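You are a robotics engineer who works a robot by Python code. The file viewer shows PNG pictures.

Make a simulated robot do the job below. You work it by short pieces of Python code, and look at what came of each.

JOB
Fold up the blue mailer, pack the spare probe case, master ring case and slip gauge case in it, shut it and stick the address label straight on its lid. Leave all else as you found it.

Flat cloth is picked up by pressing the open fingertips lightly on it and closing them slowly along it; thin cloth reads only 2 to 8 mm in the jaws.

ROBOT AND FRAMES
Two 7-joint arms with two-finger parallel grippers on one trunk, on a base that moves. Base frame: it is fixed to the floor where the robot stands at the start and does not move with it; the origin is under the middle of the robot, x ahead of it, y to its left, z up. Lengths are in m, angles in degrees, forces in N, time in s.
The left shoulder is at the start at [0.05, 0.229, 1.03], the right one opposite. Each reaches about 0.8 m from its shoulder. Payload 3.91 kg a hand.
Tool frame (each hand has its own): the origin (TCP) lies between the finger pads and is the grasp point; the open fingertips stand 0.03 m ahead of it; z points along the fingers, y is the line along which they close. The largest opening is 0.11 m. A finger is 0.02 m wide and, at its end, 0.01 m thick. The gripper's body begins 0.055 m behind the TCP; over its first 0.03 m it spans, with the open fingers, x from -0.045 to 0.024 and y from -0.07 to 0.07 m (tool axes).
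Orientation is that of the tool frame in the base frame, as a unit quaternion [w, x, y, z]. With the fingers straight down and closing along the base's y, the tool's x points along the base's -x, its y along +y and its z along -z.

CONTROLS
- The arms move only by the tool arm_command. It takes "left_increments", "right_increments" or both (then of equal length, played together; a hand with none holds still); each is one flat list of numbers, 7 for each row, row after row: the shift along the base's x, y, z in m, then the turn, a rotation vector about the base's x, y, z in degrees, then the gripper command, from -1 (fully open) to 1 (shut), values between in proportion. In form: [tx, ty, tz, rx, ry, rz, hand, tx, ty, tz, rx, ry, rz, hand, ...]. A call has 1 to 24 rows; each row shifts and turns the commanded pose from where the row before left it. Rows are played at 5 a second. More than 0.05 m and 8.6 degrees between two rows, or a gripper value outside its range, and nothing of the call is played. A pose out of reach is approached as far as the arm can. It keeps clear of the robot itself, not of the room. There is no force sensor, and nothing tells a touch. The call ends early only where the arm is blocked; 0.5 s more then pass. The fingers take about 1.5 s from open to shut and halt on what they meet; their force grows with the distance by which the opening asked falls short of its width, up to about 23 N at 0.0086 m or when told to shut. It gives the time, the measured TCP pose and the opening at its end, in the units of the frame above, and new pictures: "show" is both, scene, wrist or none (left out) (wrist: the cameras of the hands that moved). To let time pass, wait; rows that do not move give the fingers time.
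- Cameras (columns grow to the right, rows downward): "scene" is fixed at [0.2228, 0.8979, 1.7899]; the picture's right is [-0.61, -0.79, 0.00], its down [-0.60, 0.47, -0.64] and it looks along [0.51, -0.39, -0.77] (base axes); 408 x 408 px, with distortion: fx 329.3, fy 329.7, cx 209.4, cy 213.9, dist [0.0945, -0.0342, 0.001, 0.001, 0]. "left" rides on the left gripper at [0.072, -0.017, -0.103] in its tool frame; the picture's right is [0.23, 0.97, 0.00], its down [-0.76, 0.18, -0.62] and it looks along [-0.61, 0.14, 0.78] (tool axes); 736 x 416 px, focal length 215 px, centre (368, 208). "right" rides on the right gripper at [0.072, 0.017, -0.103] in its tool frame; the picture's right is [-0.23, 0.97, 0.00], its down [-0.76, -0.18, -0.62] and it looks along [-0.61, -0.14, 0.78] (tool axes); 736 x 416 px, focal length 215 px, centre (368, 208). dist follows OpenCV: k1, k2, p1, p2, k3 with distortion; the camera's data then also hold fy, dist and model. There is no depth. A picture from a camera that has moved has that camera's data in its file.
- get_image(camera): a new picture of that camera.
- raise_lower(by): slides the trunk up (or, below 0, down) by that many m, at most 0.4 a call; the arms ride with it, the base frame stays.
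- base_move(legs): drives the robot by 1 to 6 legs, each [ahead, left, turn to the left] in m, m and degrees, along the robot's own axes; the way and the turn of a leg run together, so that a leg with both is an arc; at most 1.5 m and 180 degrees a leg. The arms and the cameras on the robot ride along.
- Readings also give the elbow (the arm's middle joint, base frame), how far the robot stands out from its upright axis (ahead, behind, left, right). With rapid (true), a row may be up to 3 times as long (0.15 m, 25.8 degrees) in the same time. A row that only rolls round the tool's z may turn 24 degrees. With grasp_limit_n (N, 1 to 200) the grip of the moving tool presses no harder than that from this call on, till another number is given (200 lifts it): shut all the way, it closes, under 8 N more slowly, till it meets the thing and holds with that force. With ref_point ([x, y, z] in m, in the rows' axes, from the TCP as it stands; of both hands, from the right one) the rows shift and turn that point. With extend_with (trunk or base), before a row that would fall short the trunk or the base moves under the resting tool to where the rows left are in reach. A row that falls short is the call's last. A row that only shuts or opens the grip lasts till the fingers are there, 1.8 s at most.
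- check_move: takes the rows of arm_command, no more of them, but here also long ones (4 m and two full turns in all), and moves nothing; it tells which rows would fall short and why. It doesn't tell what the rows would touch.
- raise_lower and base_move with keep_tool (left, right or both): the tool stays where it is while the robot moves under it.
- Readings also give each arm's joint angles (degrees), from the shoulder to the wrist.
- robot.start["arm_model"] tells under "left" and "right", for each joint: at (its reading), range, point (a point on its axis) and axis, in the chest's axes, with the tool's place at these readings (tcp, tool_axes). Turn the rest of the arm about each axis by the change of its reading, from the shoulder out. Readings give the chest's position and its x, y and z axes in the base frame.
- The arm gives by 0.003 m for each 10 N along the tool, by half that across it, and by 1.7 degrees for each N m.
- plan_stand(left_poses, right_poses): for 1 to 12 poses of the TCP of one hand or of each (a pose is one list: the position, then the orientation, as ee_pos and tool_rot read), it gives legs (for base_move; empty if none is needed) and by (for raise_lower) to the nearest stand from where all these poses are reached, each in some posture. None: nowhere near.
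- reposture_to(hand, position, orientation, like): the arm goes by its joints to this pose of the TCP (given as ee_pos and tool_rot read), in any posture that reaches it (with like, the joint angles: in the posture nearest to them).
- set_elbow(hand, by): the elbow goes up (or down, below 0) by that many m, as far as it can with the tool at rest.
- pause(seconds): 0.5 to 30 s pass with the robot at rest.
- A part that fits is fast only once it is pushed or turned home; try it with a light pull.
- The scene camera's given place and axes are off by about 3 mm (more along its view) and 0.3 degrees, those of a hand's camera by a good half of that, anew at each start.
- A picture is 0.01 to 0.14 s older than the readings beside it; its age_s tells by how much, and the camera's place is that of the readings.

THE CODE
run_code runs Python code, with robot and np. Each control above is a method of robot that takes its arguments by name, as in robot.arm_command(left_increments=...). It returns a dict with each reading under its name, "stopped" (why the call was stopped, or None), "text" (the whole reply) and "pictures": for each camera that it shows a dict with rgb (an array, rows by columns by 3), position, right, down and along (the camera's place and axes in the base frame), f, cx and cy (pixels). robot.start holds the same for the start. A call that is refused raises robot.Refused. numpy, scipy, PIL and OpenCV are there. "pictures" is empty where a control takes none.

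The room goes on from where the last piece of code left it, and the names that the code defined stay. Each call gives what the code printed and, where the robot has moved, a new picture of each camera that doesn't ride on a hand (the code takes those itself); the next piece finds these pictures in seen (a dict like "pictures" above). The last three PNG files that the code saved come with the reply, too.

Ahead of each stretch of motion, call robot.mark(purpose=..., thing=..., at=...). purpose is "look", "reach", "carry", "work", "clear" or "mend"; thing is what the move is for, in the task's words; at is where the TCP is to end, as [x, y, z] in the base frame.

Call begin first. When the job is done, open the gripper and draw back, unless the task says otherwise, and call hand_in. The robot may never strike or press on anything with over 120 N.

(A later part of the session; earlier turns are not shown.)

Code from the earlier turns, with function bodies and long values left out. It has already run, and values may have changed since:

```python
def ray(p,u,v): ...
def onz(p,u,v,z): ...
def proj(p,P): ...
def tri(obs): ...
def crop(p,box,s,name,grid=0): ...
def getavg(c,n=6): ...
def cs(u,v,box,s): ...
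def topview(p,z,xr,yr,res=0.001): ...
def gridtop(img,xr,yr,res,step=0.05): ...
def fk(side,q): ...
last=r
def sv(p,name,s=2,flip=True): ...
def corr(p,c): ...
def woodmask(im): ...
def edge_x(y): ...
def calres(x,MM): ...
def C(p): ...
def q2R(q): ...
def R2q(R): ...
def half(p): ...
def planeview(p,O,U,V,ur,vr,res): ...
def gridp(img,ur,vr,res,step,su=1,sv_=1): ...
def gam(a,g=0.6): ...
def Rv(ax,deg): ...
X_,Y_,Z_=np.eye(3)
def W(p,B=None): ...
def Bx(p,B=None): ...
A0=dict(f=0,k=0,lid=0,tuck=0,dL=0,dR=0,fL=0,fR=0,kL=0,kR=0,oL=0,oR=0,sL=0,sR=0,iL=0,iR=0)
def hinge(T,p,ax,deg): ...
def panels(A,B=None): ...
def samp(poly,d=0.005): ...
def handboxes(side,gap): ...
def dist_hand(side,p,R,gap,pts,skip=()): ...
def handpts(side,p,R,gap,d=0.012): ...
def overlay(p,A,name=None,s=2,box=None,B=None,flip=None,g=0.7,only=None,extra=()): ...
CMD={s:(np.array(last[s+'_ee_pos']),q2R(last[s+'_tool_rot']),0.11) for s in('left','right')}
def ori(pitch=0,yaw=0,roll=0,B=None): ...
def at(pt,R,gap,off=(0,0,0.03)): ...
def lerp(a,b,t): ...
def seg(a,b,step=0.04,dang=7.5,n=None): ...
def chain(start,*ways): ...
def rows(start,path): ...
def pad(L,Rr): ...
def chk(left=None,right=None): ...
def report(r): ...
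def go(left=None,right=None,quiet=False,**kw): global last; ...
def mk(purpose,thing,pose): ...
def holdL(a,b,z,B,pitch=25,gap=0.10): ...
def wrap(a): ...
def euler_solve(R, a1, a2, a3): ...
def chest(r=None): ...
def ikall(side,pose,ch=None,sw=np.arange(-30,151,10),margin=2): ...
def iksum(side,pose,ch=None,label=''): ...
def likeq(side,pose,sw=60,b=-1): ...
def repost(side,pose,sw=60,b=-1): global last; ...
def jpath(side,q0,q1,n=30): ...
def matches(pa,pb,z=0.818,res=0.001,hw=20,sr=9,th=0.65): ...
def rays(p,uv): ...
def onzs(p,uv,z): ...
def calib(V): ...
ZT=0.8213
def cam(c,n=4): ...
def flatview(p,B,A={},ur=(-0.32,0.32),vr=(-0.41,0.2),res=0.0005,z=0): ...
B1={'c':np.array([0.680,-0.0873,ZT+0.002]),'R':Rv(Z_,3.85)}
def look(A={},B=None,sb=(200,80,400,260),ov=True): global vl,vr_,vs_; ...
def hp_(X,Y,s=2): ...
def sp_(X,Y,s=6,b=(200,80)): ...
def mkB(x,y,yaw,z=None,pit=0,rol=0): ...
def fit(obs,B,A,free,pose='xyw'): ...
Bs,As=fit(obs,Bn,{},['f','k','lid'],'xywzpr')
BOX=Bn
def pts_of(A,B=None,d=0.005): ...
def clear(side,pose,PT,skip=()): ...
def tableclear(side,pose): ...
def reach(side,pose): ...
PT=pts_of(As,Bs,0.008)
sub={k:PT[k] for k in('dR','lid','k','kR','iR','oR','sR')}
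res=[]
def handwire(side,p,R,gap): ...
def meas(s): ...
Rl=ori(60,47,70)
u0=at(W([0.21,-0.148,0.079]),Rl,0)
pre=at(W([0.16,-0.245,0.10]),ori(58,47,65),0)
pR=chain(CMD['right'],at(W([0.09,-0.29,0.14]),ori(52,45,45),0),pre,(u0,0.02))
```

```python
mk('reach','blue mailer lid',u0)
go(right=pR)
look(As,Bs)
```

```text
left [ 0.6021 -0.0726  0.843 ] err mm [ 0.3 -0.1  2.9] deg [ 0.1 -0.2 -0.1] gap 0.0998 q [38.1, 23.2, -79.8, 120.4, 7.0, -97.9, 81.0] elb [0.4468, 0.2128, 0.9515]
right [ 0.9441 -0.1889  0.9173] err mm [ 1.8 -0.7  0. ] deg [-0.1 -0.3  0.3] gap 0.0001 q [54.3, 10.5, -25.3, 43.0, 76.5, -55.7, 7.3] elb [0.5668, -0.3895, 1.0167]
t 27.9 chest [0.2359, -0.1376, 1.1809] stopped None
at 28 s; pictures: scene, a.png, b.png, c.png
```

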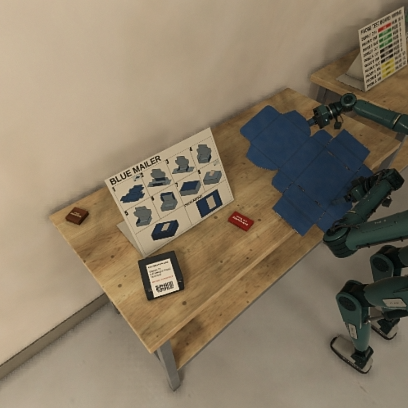

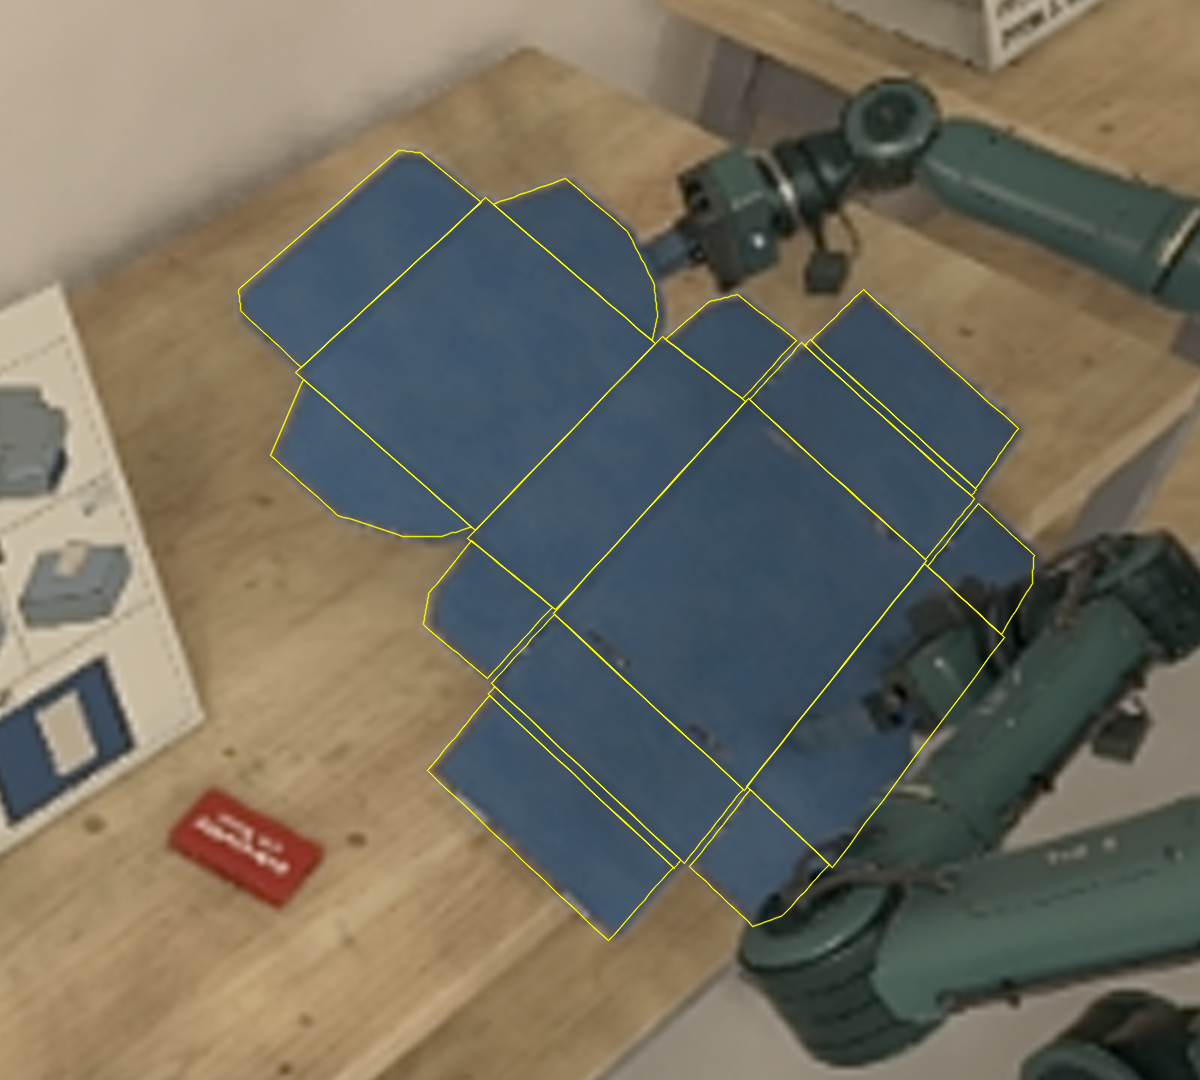

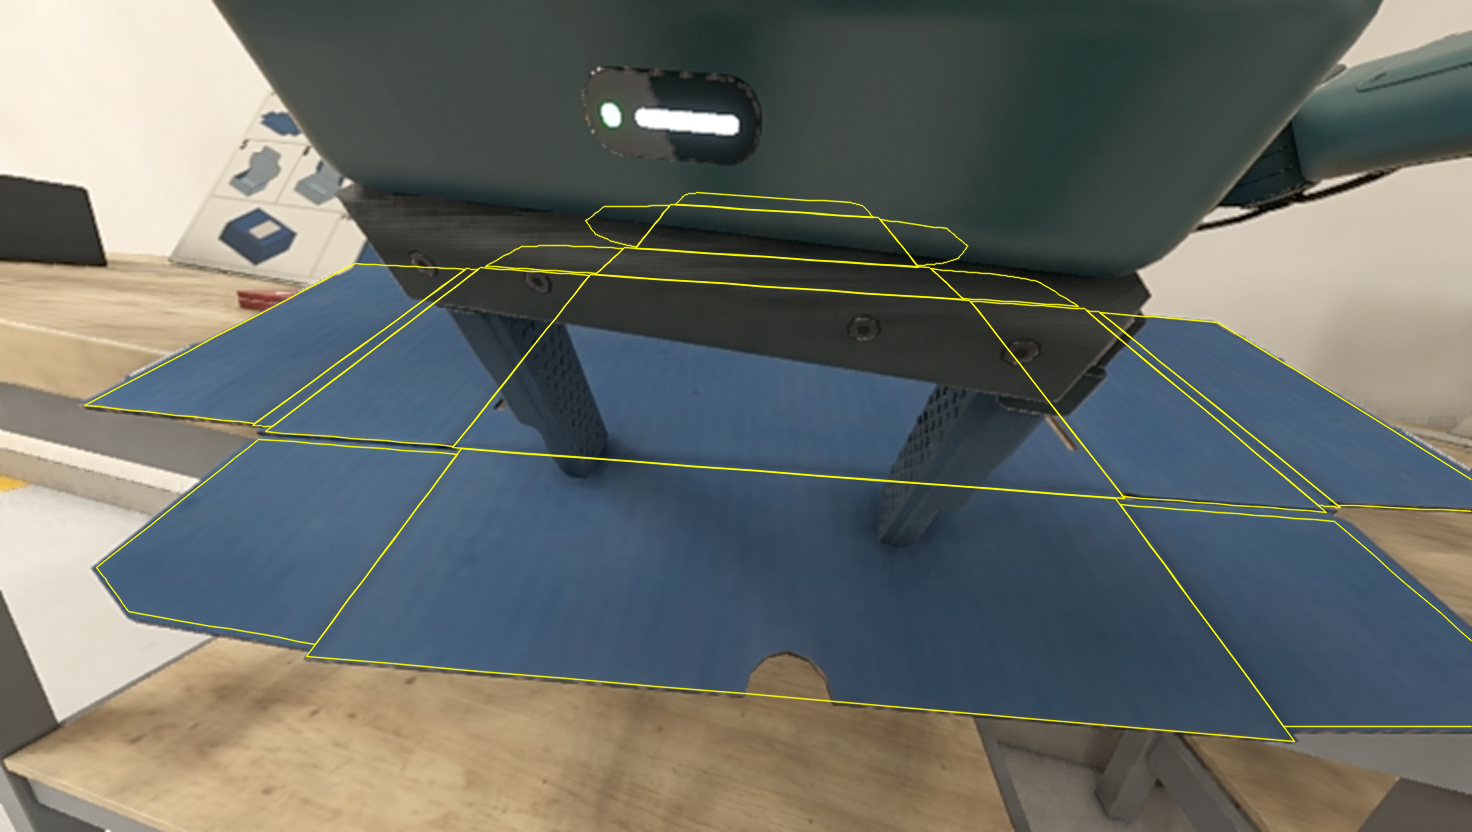

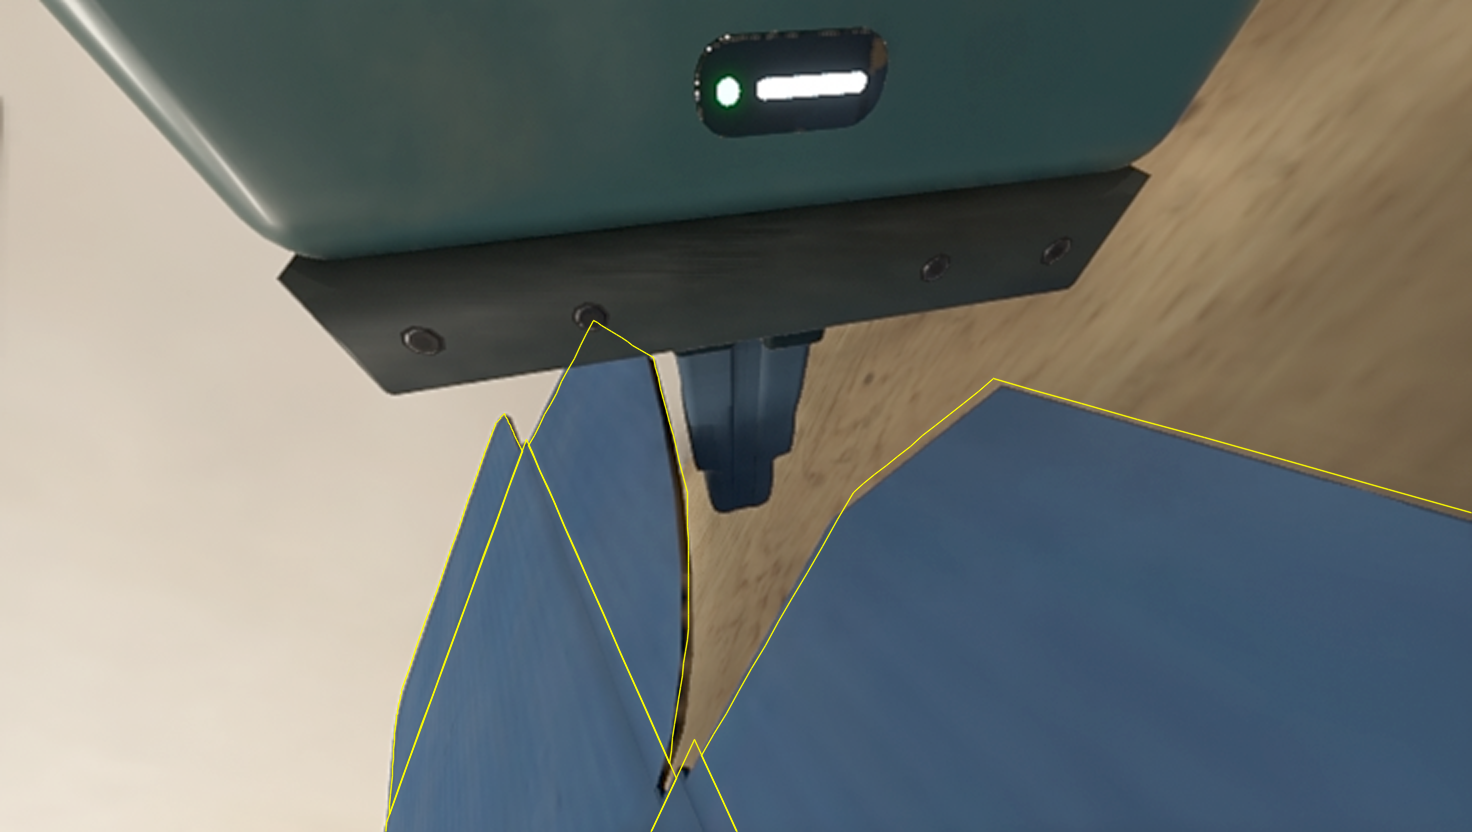

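```python
def tiltB(B,psi):
    e=W([-0.043,0,0],B1);Rt=Rv(-B1['R'][:,1],psi);return {'c':e+Rt@(B['c']-e),'R':Rt@B['R']}
def touch(side,P0,nrm,R,gap,pts,want=0.002,off=(0,0,0.03)):
    "move the hand from far along -nrm toward P0 until it is 'want' from the points"
    t=0.07
    for i in range(60):
        pose=at(P0+nrm*t,R,gap,off);d=dist_hand(side,*pose,pts)
        if d[0]-want<0.0002: break
        t-=(d[0]-want)*0.9
    return pose,d[1]
def lidpush(B,k,r,b,R):
    Rk=B['R']@Rv(-Y_,k);P0=W([0.083,b,0],B)+Rk[:,0]*r
    PP=panels({'k':k},B);return touch('right',P0,-Rk[:,2],R,0,np.vstack([samp(PP[n],0.003) for n in('dR','lid')]))
def HL(a,z,pitch=35,b=0.02): return holdL(a,b,z,B1,pitch)
pL=chain(CMD['left'],(HL(-0.071,0.002),0.006),(HL(-0.05,0.022),0.02),(HL(0.0,0.045),0.03),(HL(0.023,0.041),0.02),(HL(0.028,0.031),0.006))
pR=[CMD['right']]*len(pL)
for t in np.linspace(0,1,13)[1:]:
    psi=24*(1-t);d=0.078
    pL.append(HL(-0.043+d*np.cos(np.radians(psi)),d*np.sin(np.radians(psi))-0.001-0.005*t))
    B=tiltB(BOX,psi);k=-3+58*t
    x,part=lidpush(B,k,0.142-0.004*t,-0.148+0.008*t,ori(60+4*t,47+18*t,70-5*t));pR.append(x)
    PT=pts_of({'k':k},B,0.008)
    print(round(psi),round(k),np.round(Bx(x[0]),3),part,clear('right',x,{n:v for n,v in PT.items() if n!='dR'})[:2],round(reach('right',x),3),round(tableclear('right',x),3))
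print(np.round(Bx(CMD['right'][0]),3));chk(pL,pR)
```

```text
22 2 [ 0.201 -0.166  0.099] fin+ [(np.float64(25.1), 'kR', 'up'), (np.float64(31.7), 'oR', 'cam')] 0.593 0.064
20 7 [ 0.203 -0.165  0.099] fin+ [(np.float64(27.6), 'kR', 'cam'), (np.float64(36.5), 'oR', 'cam')] 0.598 0.064
18 12 [ 0.204 -0.165  0.099] fin+ [(np.float64(30.0), 'kR', 'cam'), (np.float64(41.3), 'oR', 'cam')] 0.603 0.063
16 16 [ 0.206 -0.165  0.099] fin+ [(np.float64(32.3), 'kR', 'cam'), (np.float64(43.2), 'lid', 'fin+')] 0.608 0.062
14 21 [ 0.206 -0.164  0.098] fin+ [(np.float64(34.8), 'kR', 'cam'), (np.float64(43.4), 'lid', 'fin+')] 0.613 0.061
12 26 [ 0.206 -0.164  0.098] fin+ [(np.float64(37.6), 'kR', 'cam'), (np.float64(43.7), 'lid', 'fin+')] 0.617 0.061
10 31 [ 0.206 -0.164  0.098] fin+ [(np.float64(40.6), 'kR', 'cam'), (np.float64(44.0), 'lid', 'fin+')] 0.621 0.06
8 36 [ 0.205 -0.164  0.097] fin+ [(np.float64(43.7), 'kR', 'cam'), (np.float64(44.1), 'lid', 'fin+')] 0.624 0.059
6 40 [ 0.203 -0.164  0.097] fin+ [(np.float64(44.3), 'lid', 'fin+'), (np.float64(47.1), 'kR', 'cam')] 0.626 0.058
4 45 [ 0.201 -0.164  0.097] fin+ [(np.float64(44.5), 'lid', 'fin+'), (np.float64(50.7), 'kR', 'cam')] 0.629 0.058
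2 50 [ 0.198 -0.164  0.096] fin+ [(np.float64(44.5), 'lid', 'tip+'), (np.float64(54.4), 'kR', 'cam')] 0.63 0.057
0 55 [ 0.193 -0.164  0.096] fin+ [(np.float64(43.1), 'lid', 'tip+'), (np.float64(59.4), 'kR', 'cam')] 0.63 0.056
[ 0.192 -0.167  0.094]
every row is in reach
at 28 s; pictures: scene
```

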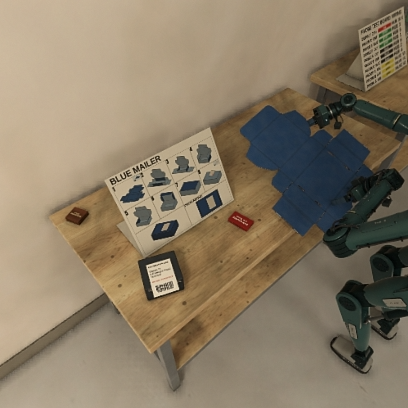

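```python
mk('work','blue mailer back wall',pL[-1])
go(left=pL)
look({'k':55},BOX)
```

```text
left [ 0.707  -0.0656  0.8543] err mm [2.4 0.  6.7] deg [ 0.1 -0.7  0.1] gap 0.0996 q [45.5, 20.4, -72.3, 104.2, 15.6, -87.5, 71.8] elb [0.4797, 0.1995, 0.9764]
right [ 0.9425 -0.1882  0.9176] err mm [0.2 0.  0.3] deg [-0.3 -0.2  0.3] gap 0.0001 q [54.2, 10.6, -25.4, 43.0, 76.4, -55.7, 7.4] elb [0.5668, -0.3895, 1.0167]
t 32.8 chest [0.2359, -0.1376, 1.1807] stopped None
at 33 s; pictures: scene, a.png, b.png, c.png
```

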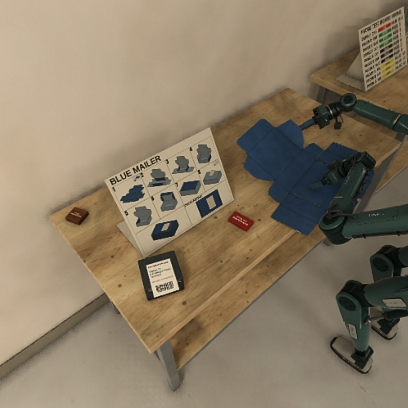

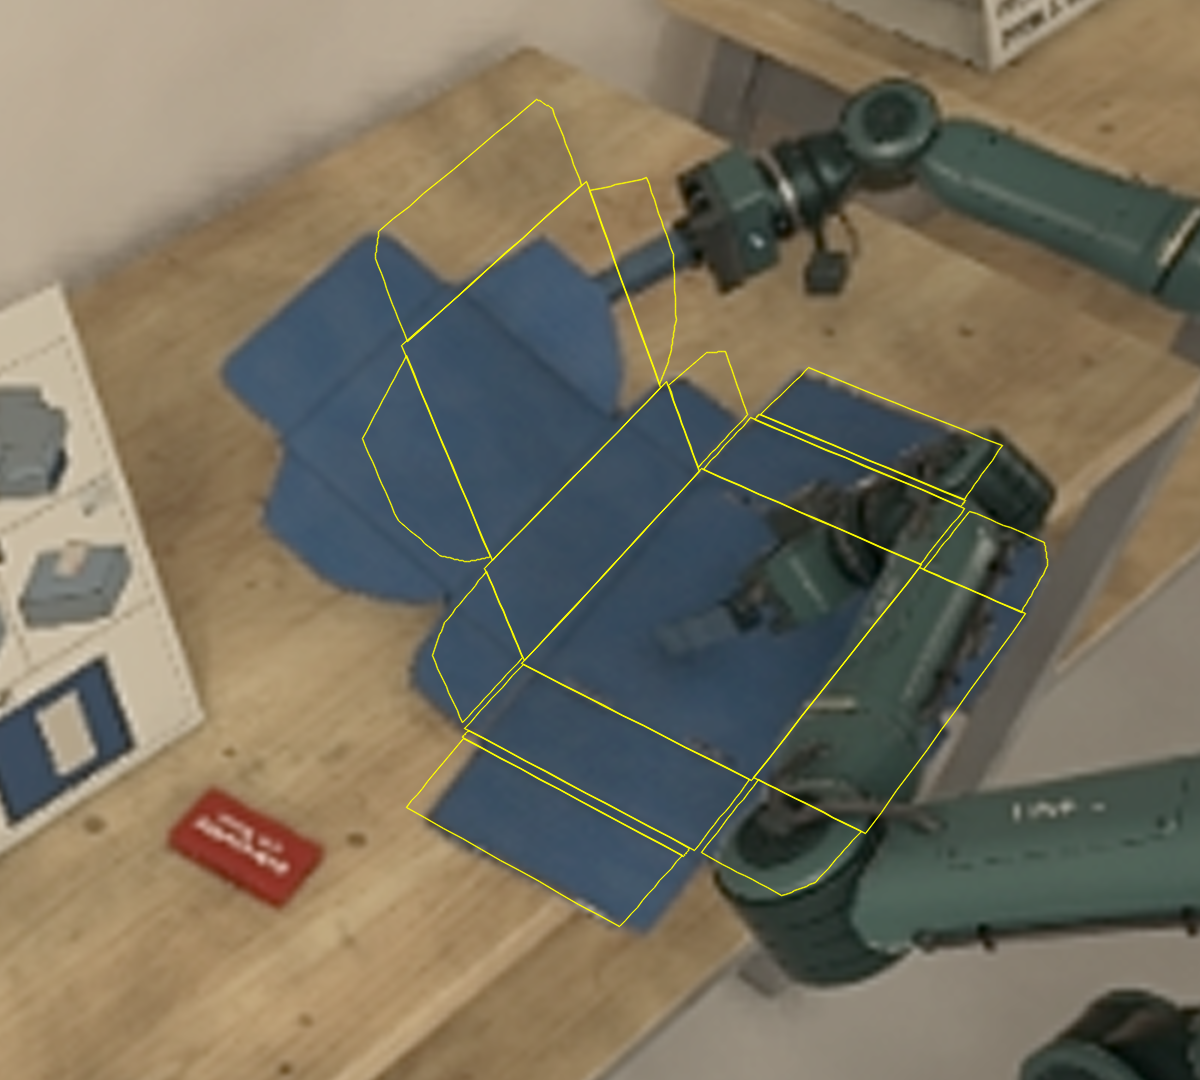

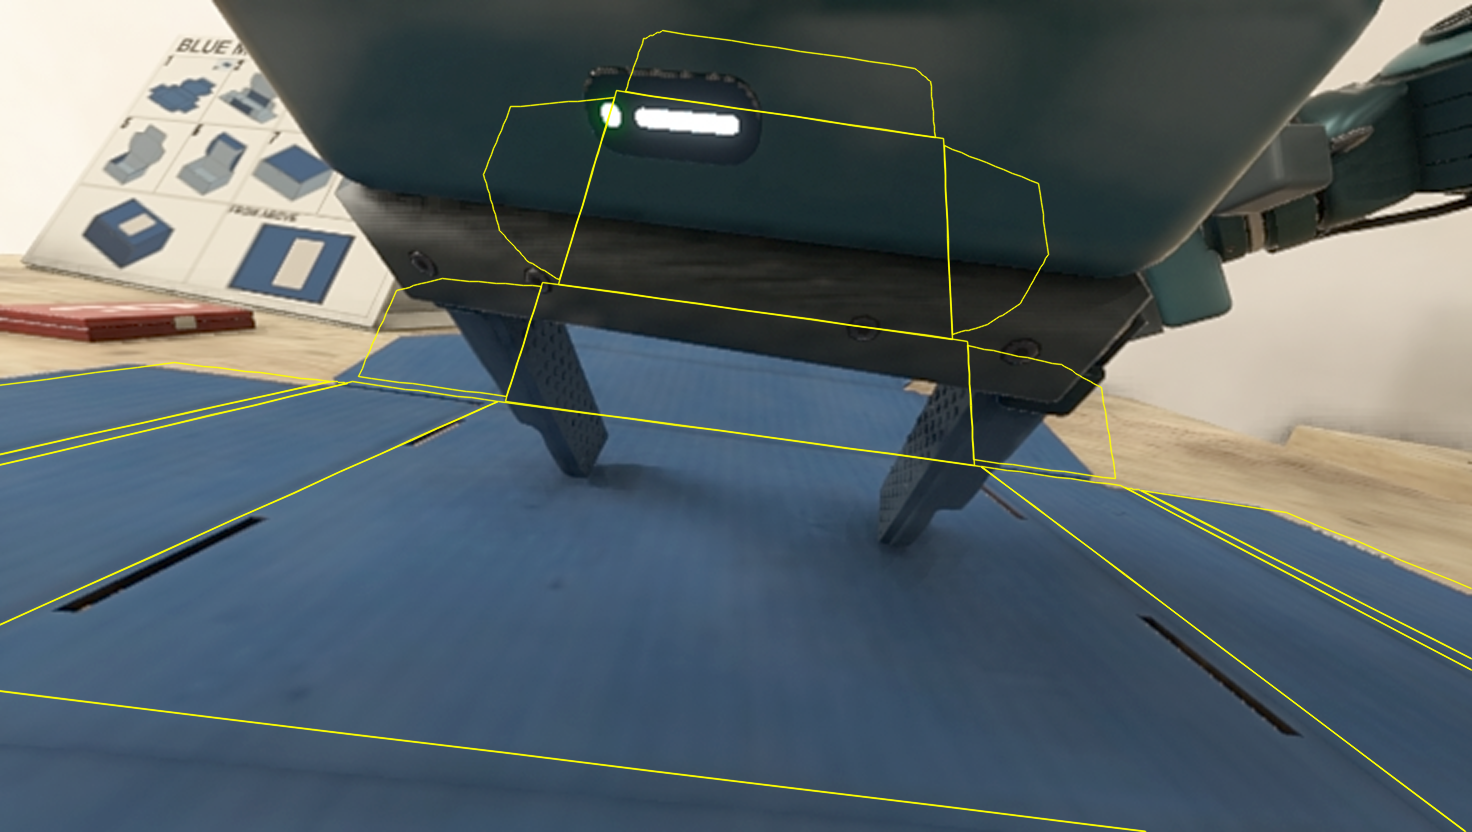

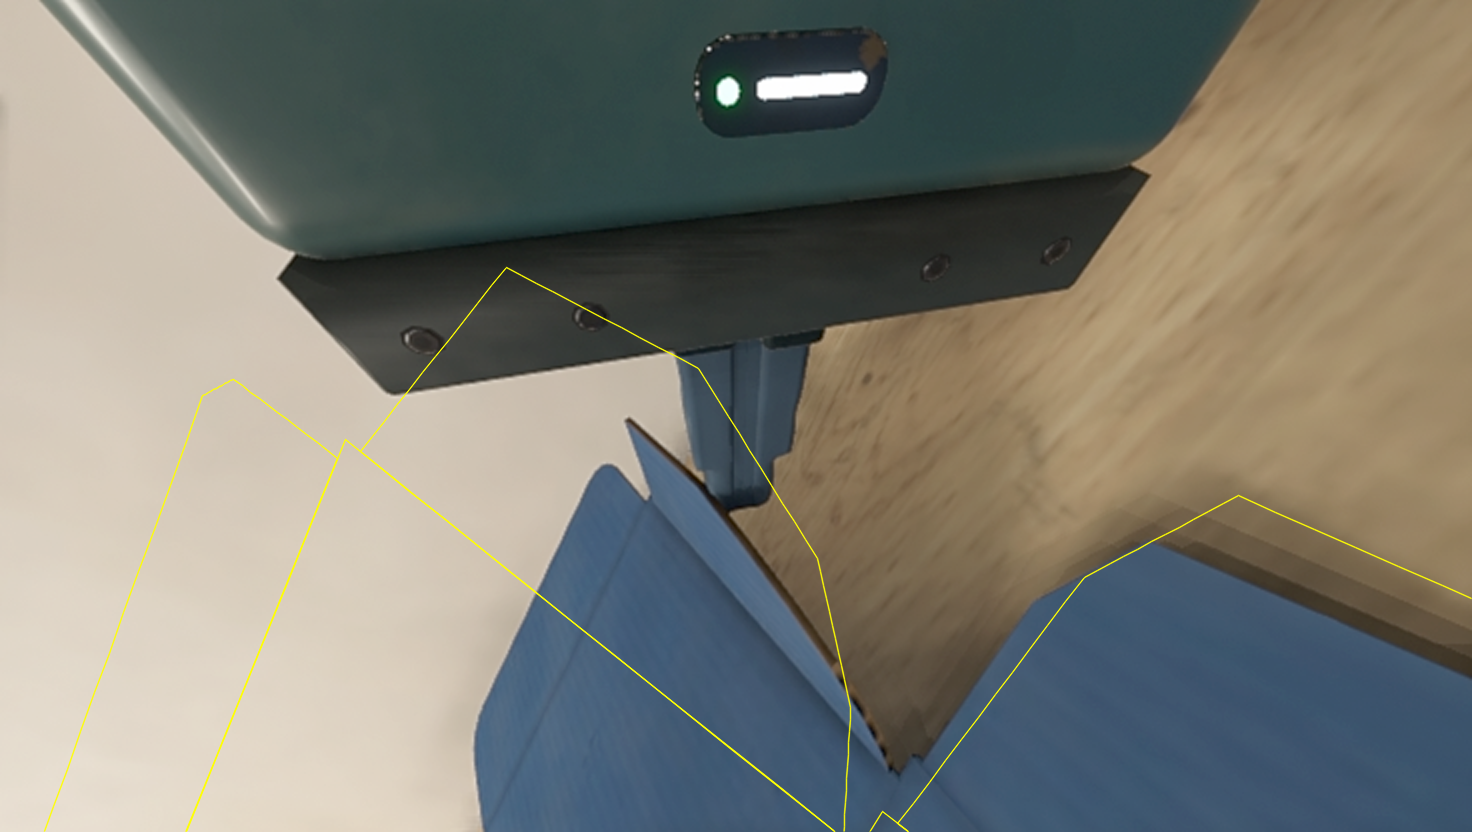

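```python
look(ov=False)
```

```text
at 33 s; pictures: a.png, b.png, c.png
```

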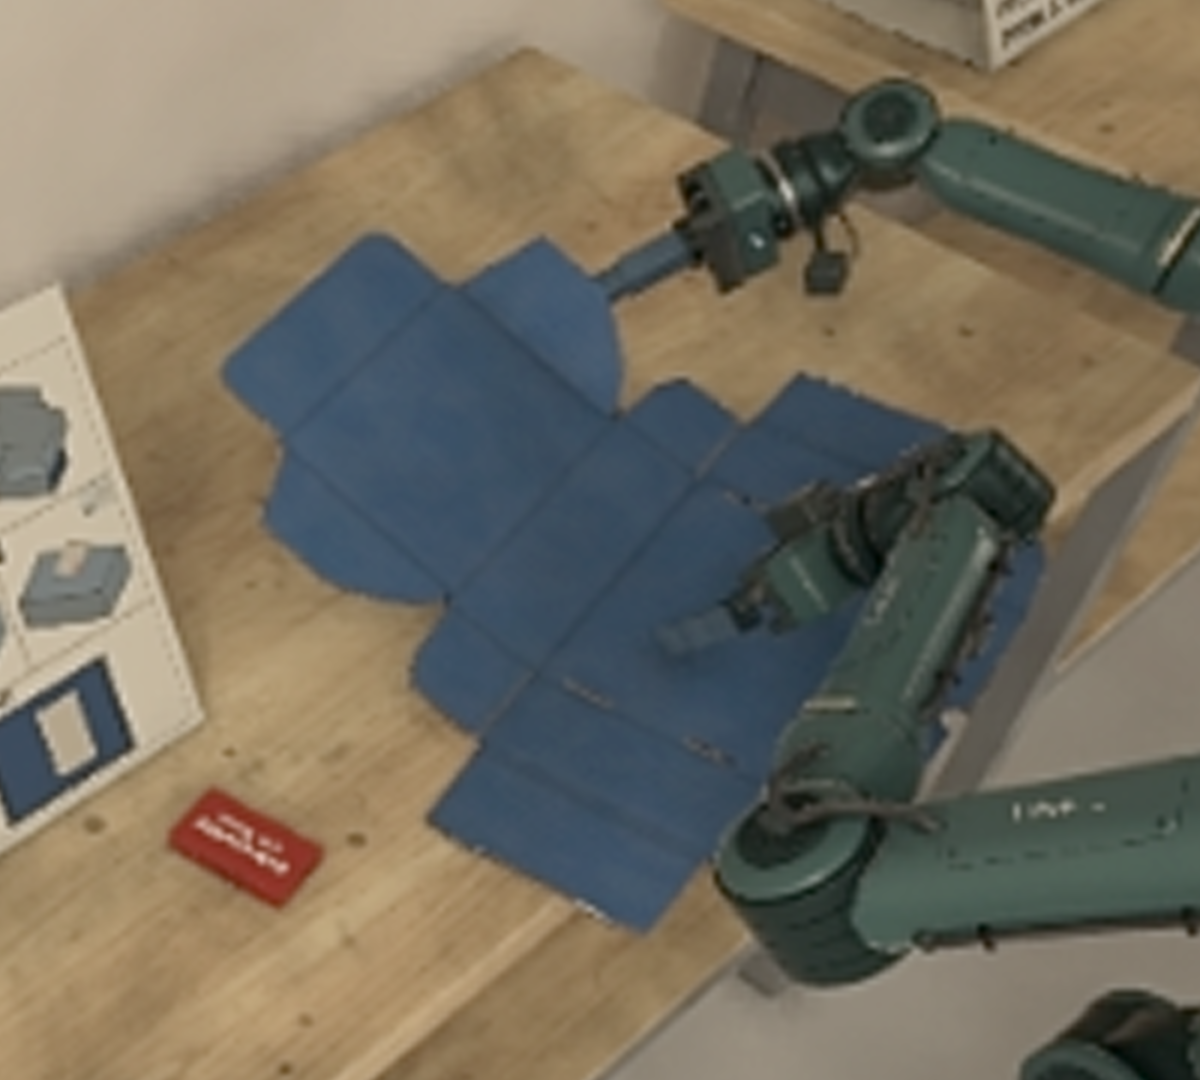

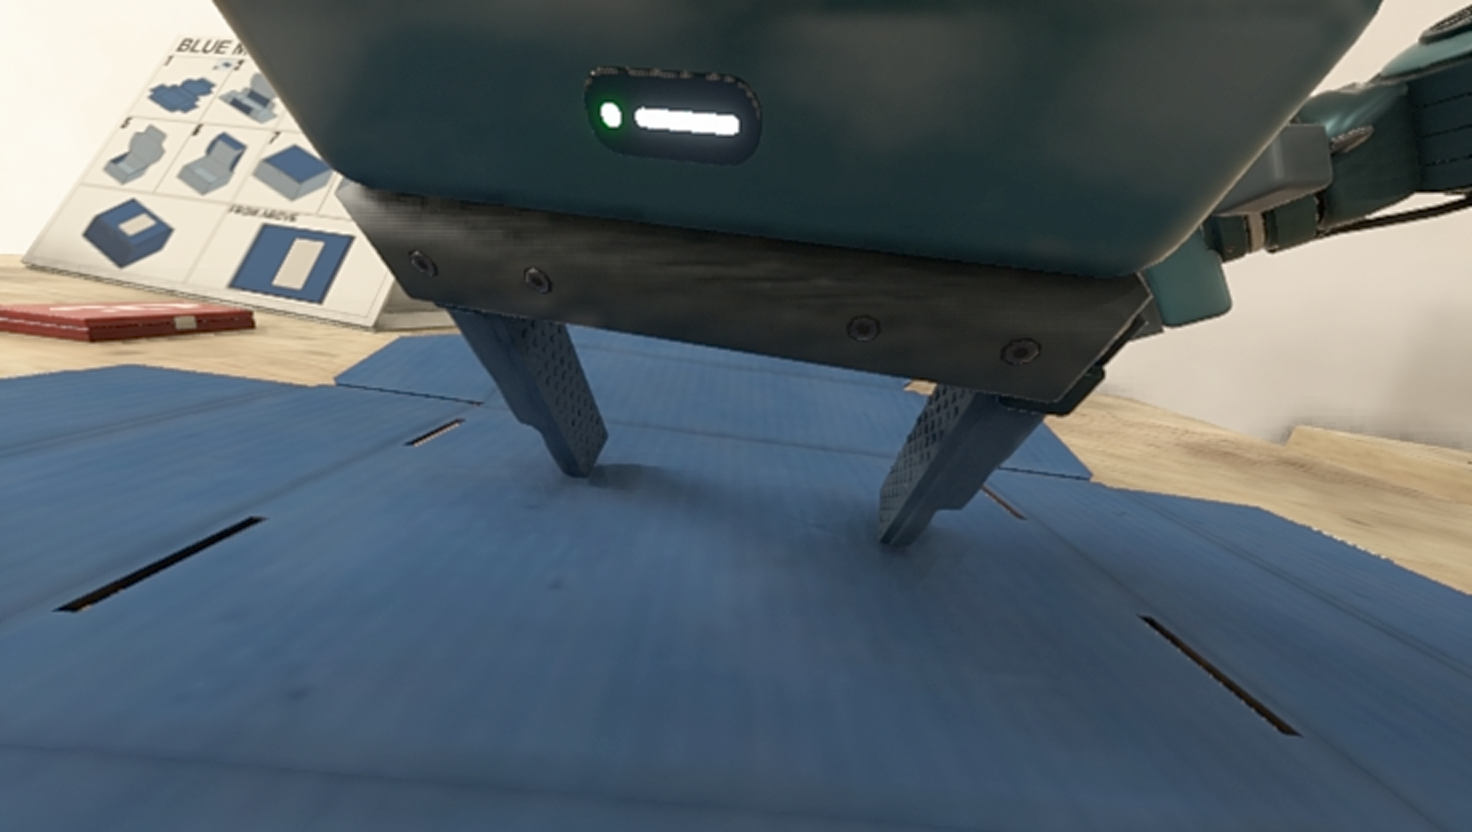

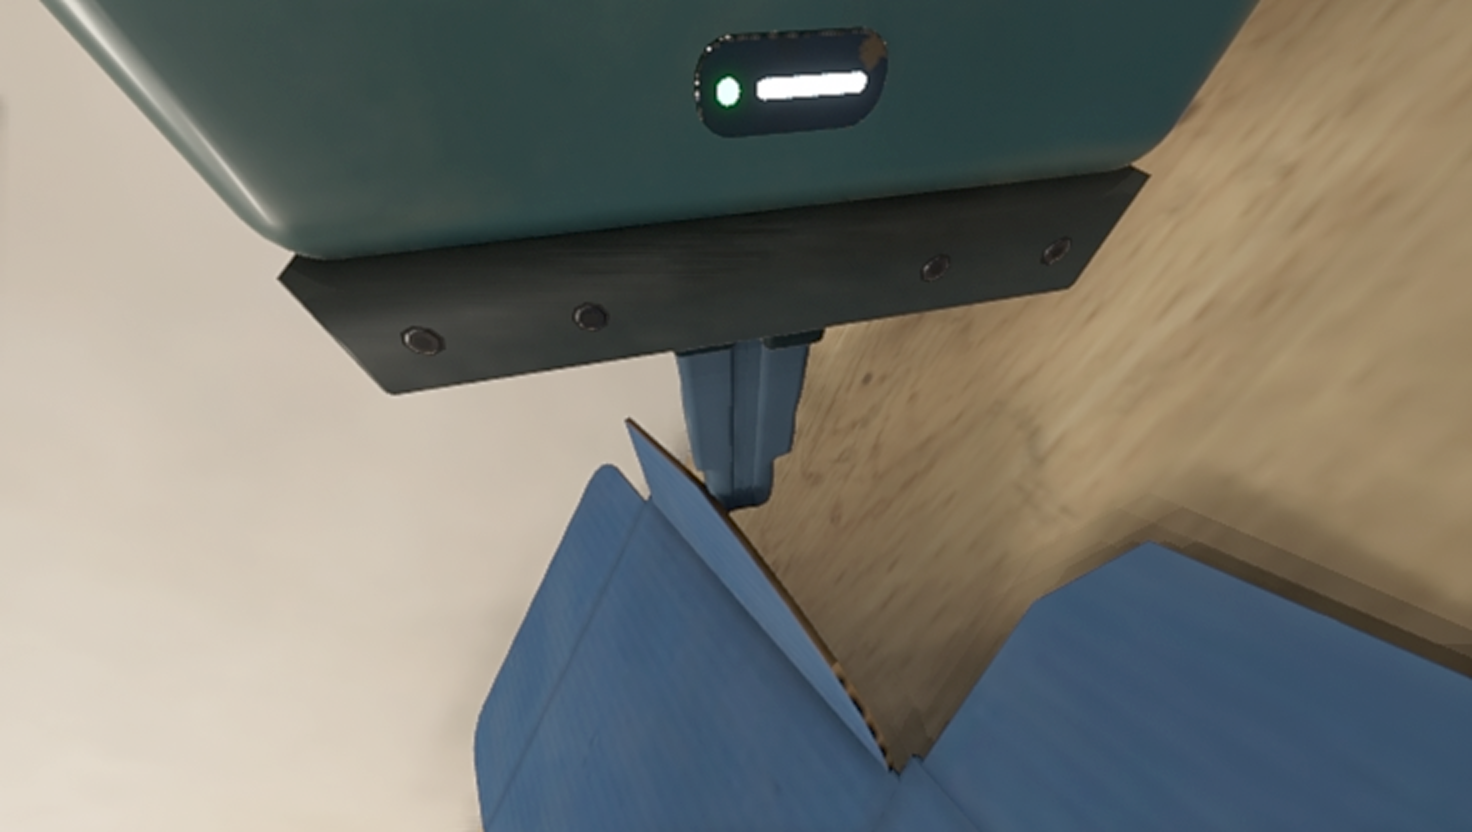

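```python
def panels(A,B=None):
    B=B or BOX;A={**A0,**A};T=np.eye(4);T[:3,:3]=B['R'];T[:3,3]=B['c'];P={}
    def add(n,T,pts): p=np.c_[np.array(pts,float)/1000,np.zeros(len(pts))];P[n]=p@T[:3,:3].T+T[:3,3]
    add('base',T,[(-82.5,-126),(82.5,-126),(82.5,126),(-82.5,126)])
    for n,g in(('f',-1),('k',1)):
        Tw=hinge(T,(82.5*g,0),-g*Y_,A[n]);add(n,Tw,[(82.5*g,-123),(156*g,-123),(156*g,123),(82.5*g,123)])
        for m,s in(('L',1),('R',-1)):
            add(n+m,hinge(Tw,(0,123*s),s*X_,A[n+m]),[(84.5*g,123*s),(153*g,123*s),(149.5*g,177*s),(138.5*g,199*s),(84.5*g,199*s)])
    Tl=hinge(Tw,(156,0),-Y_,A['lid']);add('lid',Tl,[(156,-114),(314,-114),(314,114),(156,114)])
    add('tuck',hinge(Tl,(314,0),-Y_,A['tuck']),[(314,-108),(371,-107),(382,-95),(382,95),(371,107),(314,108)])
    for m,s in(('L',1),('R',-1)):
        add('d'+m,hinge(Tl,(0,114*s),s*X_,A['d'+m]),[(159,114*s),(168,136*s),(187,158*s),(227,179*s),(285,179*s),(307,114*s)])
        To=hinge(T,(0,126*s),s*X_,A['o'+m]);add('o'+m,To,[(-82.5,126*s),(82.5,126*s),(82.5,200*s),(-82.5,200*s)])
        Ts=hinge(To,(0,200*s),s*X_,A['s'+m]);add('s'+m,Ts,[(-79,200*s),(79,200*s),(79,207.5*s),(-79,207.5*s)])
        add('i'+m,hinge(Ts,(0,207.5*s),s*X_,A['i'+m]),[(-78,207.5*s),(78,207.5*s),(75,280*s),(-75,280*s)])
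    return P
obs=[(vl,'iL',2,hp_(130,365)),(vl,'iR',2,hp_(1257,507)),(vl,'kL',4,hp_(334,381)),(vl,'kL',3,hp_(402,337)),(vl,'kR',4,hp_(1093,478)),(vl,'base',2,hp_(482,402)),(vl,'base',(0,3),hp_(300,772)),
 (vr_,'dR',4,hp_(628,420)),(vr_,'dR',0,hp_(895,772)),(vr_,'kR',3,hp_(1148,542)),(vr_,'kR',2,hp_(1035,603)),(vr_,'dR',5,hp_(650,497)),
 (vs_,'iR',2,sp_(802,371)),(vs_,'iL',2,sp_(425,819)),(vs_,'iL',3,sp_(644,938)),(vs_,'dL',4,sp_(259,520)),(vs_,'dR',4,sp_(544,235)),(vs_,'lid',2,sp_(277,443)),(vs_,'lid',1,sp_(452,284))]
BOX,A=fit(obs,BOX,{'k':20,'dR':50},['k','lid','dR','kR'],'xyw')
look(A,BOX)
PP=panels(A)
for n in('k','kR','dR','lid'): print(n,np.round(Bx(PP[n])*1000).astype(int).tolist())
print(np.round(Bx(PP['base'],B1)*1000))
```

```text
{'x': 0.7111, 'y': -0.0645, 'w': 14.6401, 'k': 16.6091, 'lid': 8.055, 'dR': 47.4373, 'kR': 0.2301} res [1.0, 0.6, 3.1, 1.0, 1.2, 3.6, 0.2, 0.9, 1.6, 3.1, 4.2, 2.8, 0.7, 1.1, 1.2, 0.0, 0.2, 0.9, 0.8]
k [[82, -123, 0], [153, -123, 21], [153, 123, 21], [82, 123, 0]]
kR [[84, -123, 1], [150, -123, 20], [147, -177, 19], [136, -199, 16], [84, -199, 1]]
dR [[156, -114, 22], [157, -129, 41], [168, -144, 63], [197, -158, 94], [250, -158, 118], [290, -114, 84]]
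lid [[153, -114, 21], [297, -114, 87], [297, 114, 87], [153, 114, 21]]
[[ -25. -119.    0.]
 [ 137.  -88.    0.]
 [  90.  160.    0.]
 [ -72.  129.    0.]]
at 33 s; pictures: a.png, b.png, c.png
```

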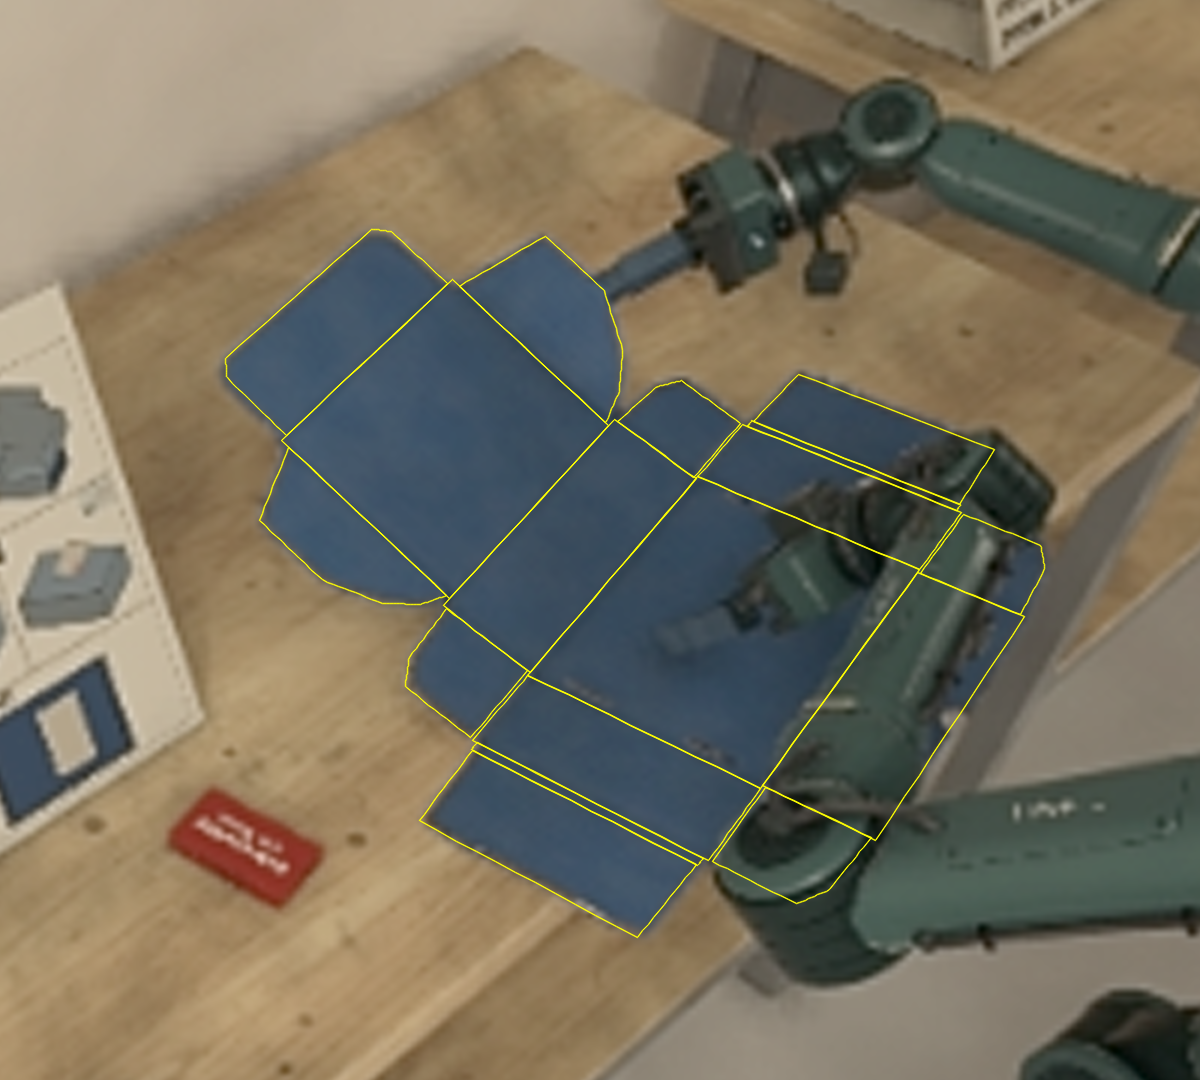

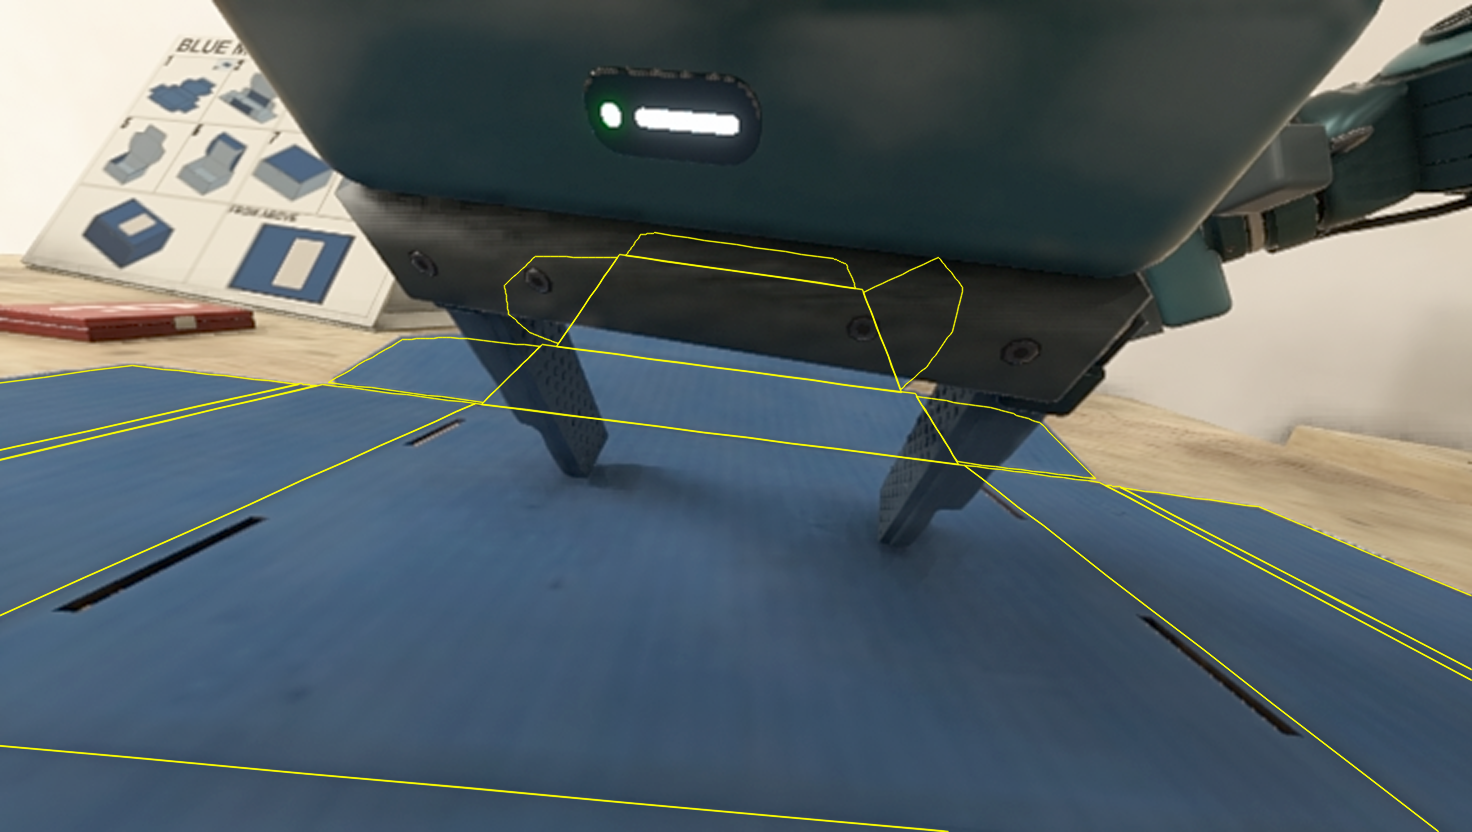

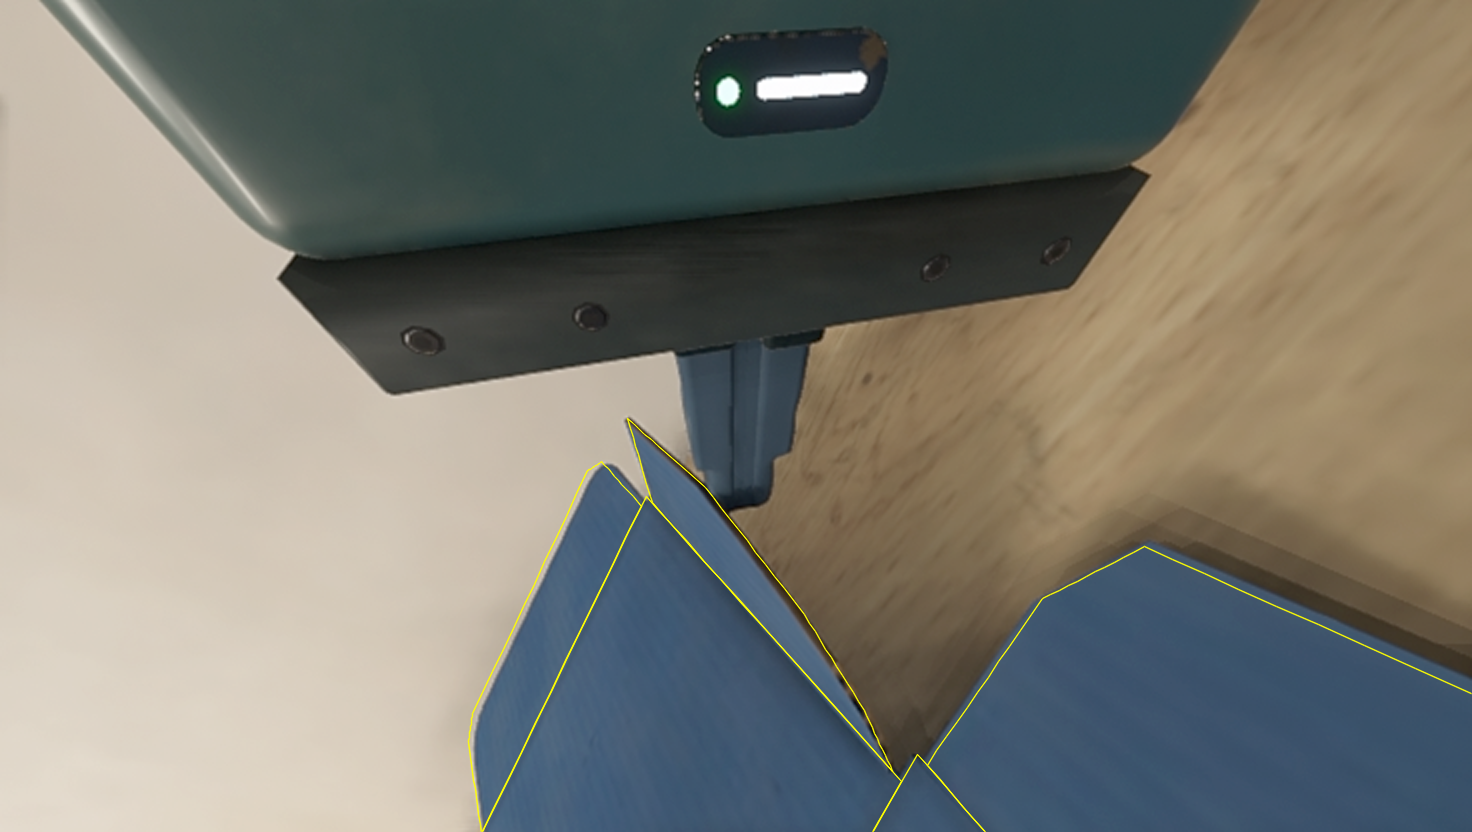

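```python
PT=pts_of(A,BOX,0.006);sub={k:PT[k] for k in('k','kR','iR','oR','sR')};lp=np.vstack([PT['lid'],PT['dR']])
print(Bx(CMD['right'][0]+0.03*CMD['right'][1][:,2]),clear('right',meas('right'),PT)[:2])
res=[]
for a in(0.21,0.225,0.24):
 for b in(-0.11,-0.12):
  for pit in(52,60):
    for yaw in(40,50,60,70):
      for roll in(30,50,70):
        pose,part=touch('right',W([a,b,0.06]),-Z_,ori(pit,yaw,roll),0,lp)
        cl=clear('right',pose,sub);tc=tableclear('right',pose)
        res.append((round(float(min(cl[0][0],tc*1000)),1),round(float(reach('right',pose)),3),a,b,round(float(Bx(pose[0]+0.03*pose[1][:,2])[2]),3),pit,yaw,roll,part,round(float(tc),3),cl[0][1:]))
for lim in(0.6,0.62,0.64,0.68):
    print(lim)
    for x in sorted([r for r in res if r[1]<lim],reverse=True)[:4]: print(x)
```

```text
[ 0.21069512 -0.15960972  0.079     ] [(np.float64(0.5), 'dR', 'tip+'), (np.float64(49.8), 'lid', 'tip+')]
0.6
(0.3, 0.584, 0.21, -0.12, 0.017, 60, 40, 50, 'fin+', 0.001, ('kR', 'body'))
(-0.8, 0.585, 0.21, -0.12, 0.015, 60, 40, 30, 'fin+', -0.001, ('oR', 'cam'))
(-12.7, 0.586, 0.21, -0.12, 0.014, 60, 40, 70, 'fin+', -0.006, ('kR', 'body'))
(-18.1, 0.596, 0.21, -0.12, -0.01, 52, 40, 70, 'body', -0.018, ('kR', 'body'))
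0.62
(11.7, 0.605, 0.21, -0.12, 0.027, 60, 50, 50, 'fin+', 0.012, ('kR', 'body'))
(8.4, 0.606, 0.21, -0.12, 0.024, 60, 50, 30, 'fin+', 0.008, ('kR', 'cam'))
(0.3, 0.584, 0.21, -0.12, 0.017, 60, 40, 50, 'fin+', 0.001, ('kR', 'body'))
(-0.8, 0.585, 0.21, -0.12, 0.015, 60, 40, 30, 'fin+', -0.001, ('oR', 'cam'))
0.64
(13.2, 0.632, 0.21, -0.12, 0.029, 60, 60, 30, 'fin+', 0.013, ('kR', 'cam'))
(11.7, 0.605, 0.21, -0.12, 0.027, 60, 50, 50, 'fin+', 0.012, ('kR', 'body'))
(8.4, 0.606, 0.21, -0.12, 0.024, 60, 50, 30, 'fin+', 0.008, ('kR', 'cam'))
(0.3, 0.584, 0.21, -0.12, 0.017, 60, 40, 50, 'fin+', 0.001, ('kR', 'body'))
0.68
(15.0, 0.662, 0.21, -0.12, 0.031, 60, 70, 30, 'tip+', 0.015, ('kR', 'cam'))
(13.2, 0.632, 0.21, -0.12, 0.029, 60, 60, 30, 'fin+', 0.013, ('kR', 'cam'))
(11.7, 0.605, 0.21, -0.12, 0.027, 60, 50, 50, 'fin+', 0.012, ('kR', 'body'))
(8.4, 0.606, 0.21, -0.12, 0.024, 60, 50, 30, 'fin+', 0.008, ('kR', 'cam'))
at 33 s; pictures: none, as the robot has not moved
```

```python
mk('work','blue mailer back wall',CMD['right'])
last=robot.base_move(legs=[[0.049,-0.045,10.3]],keep_tool='both');report(last);print(last['robot x, y, heading'])
look(A,BOX)
```

```text
left [ 0.7072 -0.0655  0.8543] err mm [2.6 0.1 6.7] deg [-0.1 -0.7  0.2] gap 0.0996 q [43.8, 18.9, -76.1, 110.0, 14.4, -87.4, 68.6] elb [0.4684, 0.1949, 0.9688]
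right [ 0.9437 -0.1859  0.9168] err mm [ 1.4  2.3 -0.5] deg [-0.1 -0.2 -0.1] gap 0.0001 q [33.8, 27.0, -22.7, 79.8, 68.5, -52.0, 31.8] elb [0.5992, -0.4666, 0.9561]
t 34.7 chest [0.2928, -0.1735, 1.1807] stopped None
[0.2949, -0.1742, 14.9]
at 35 s; pictures: scene, a.png, b.png, c.png
```

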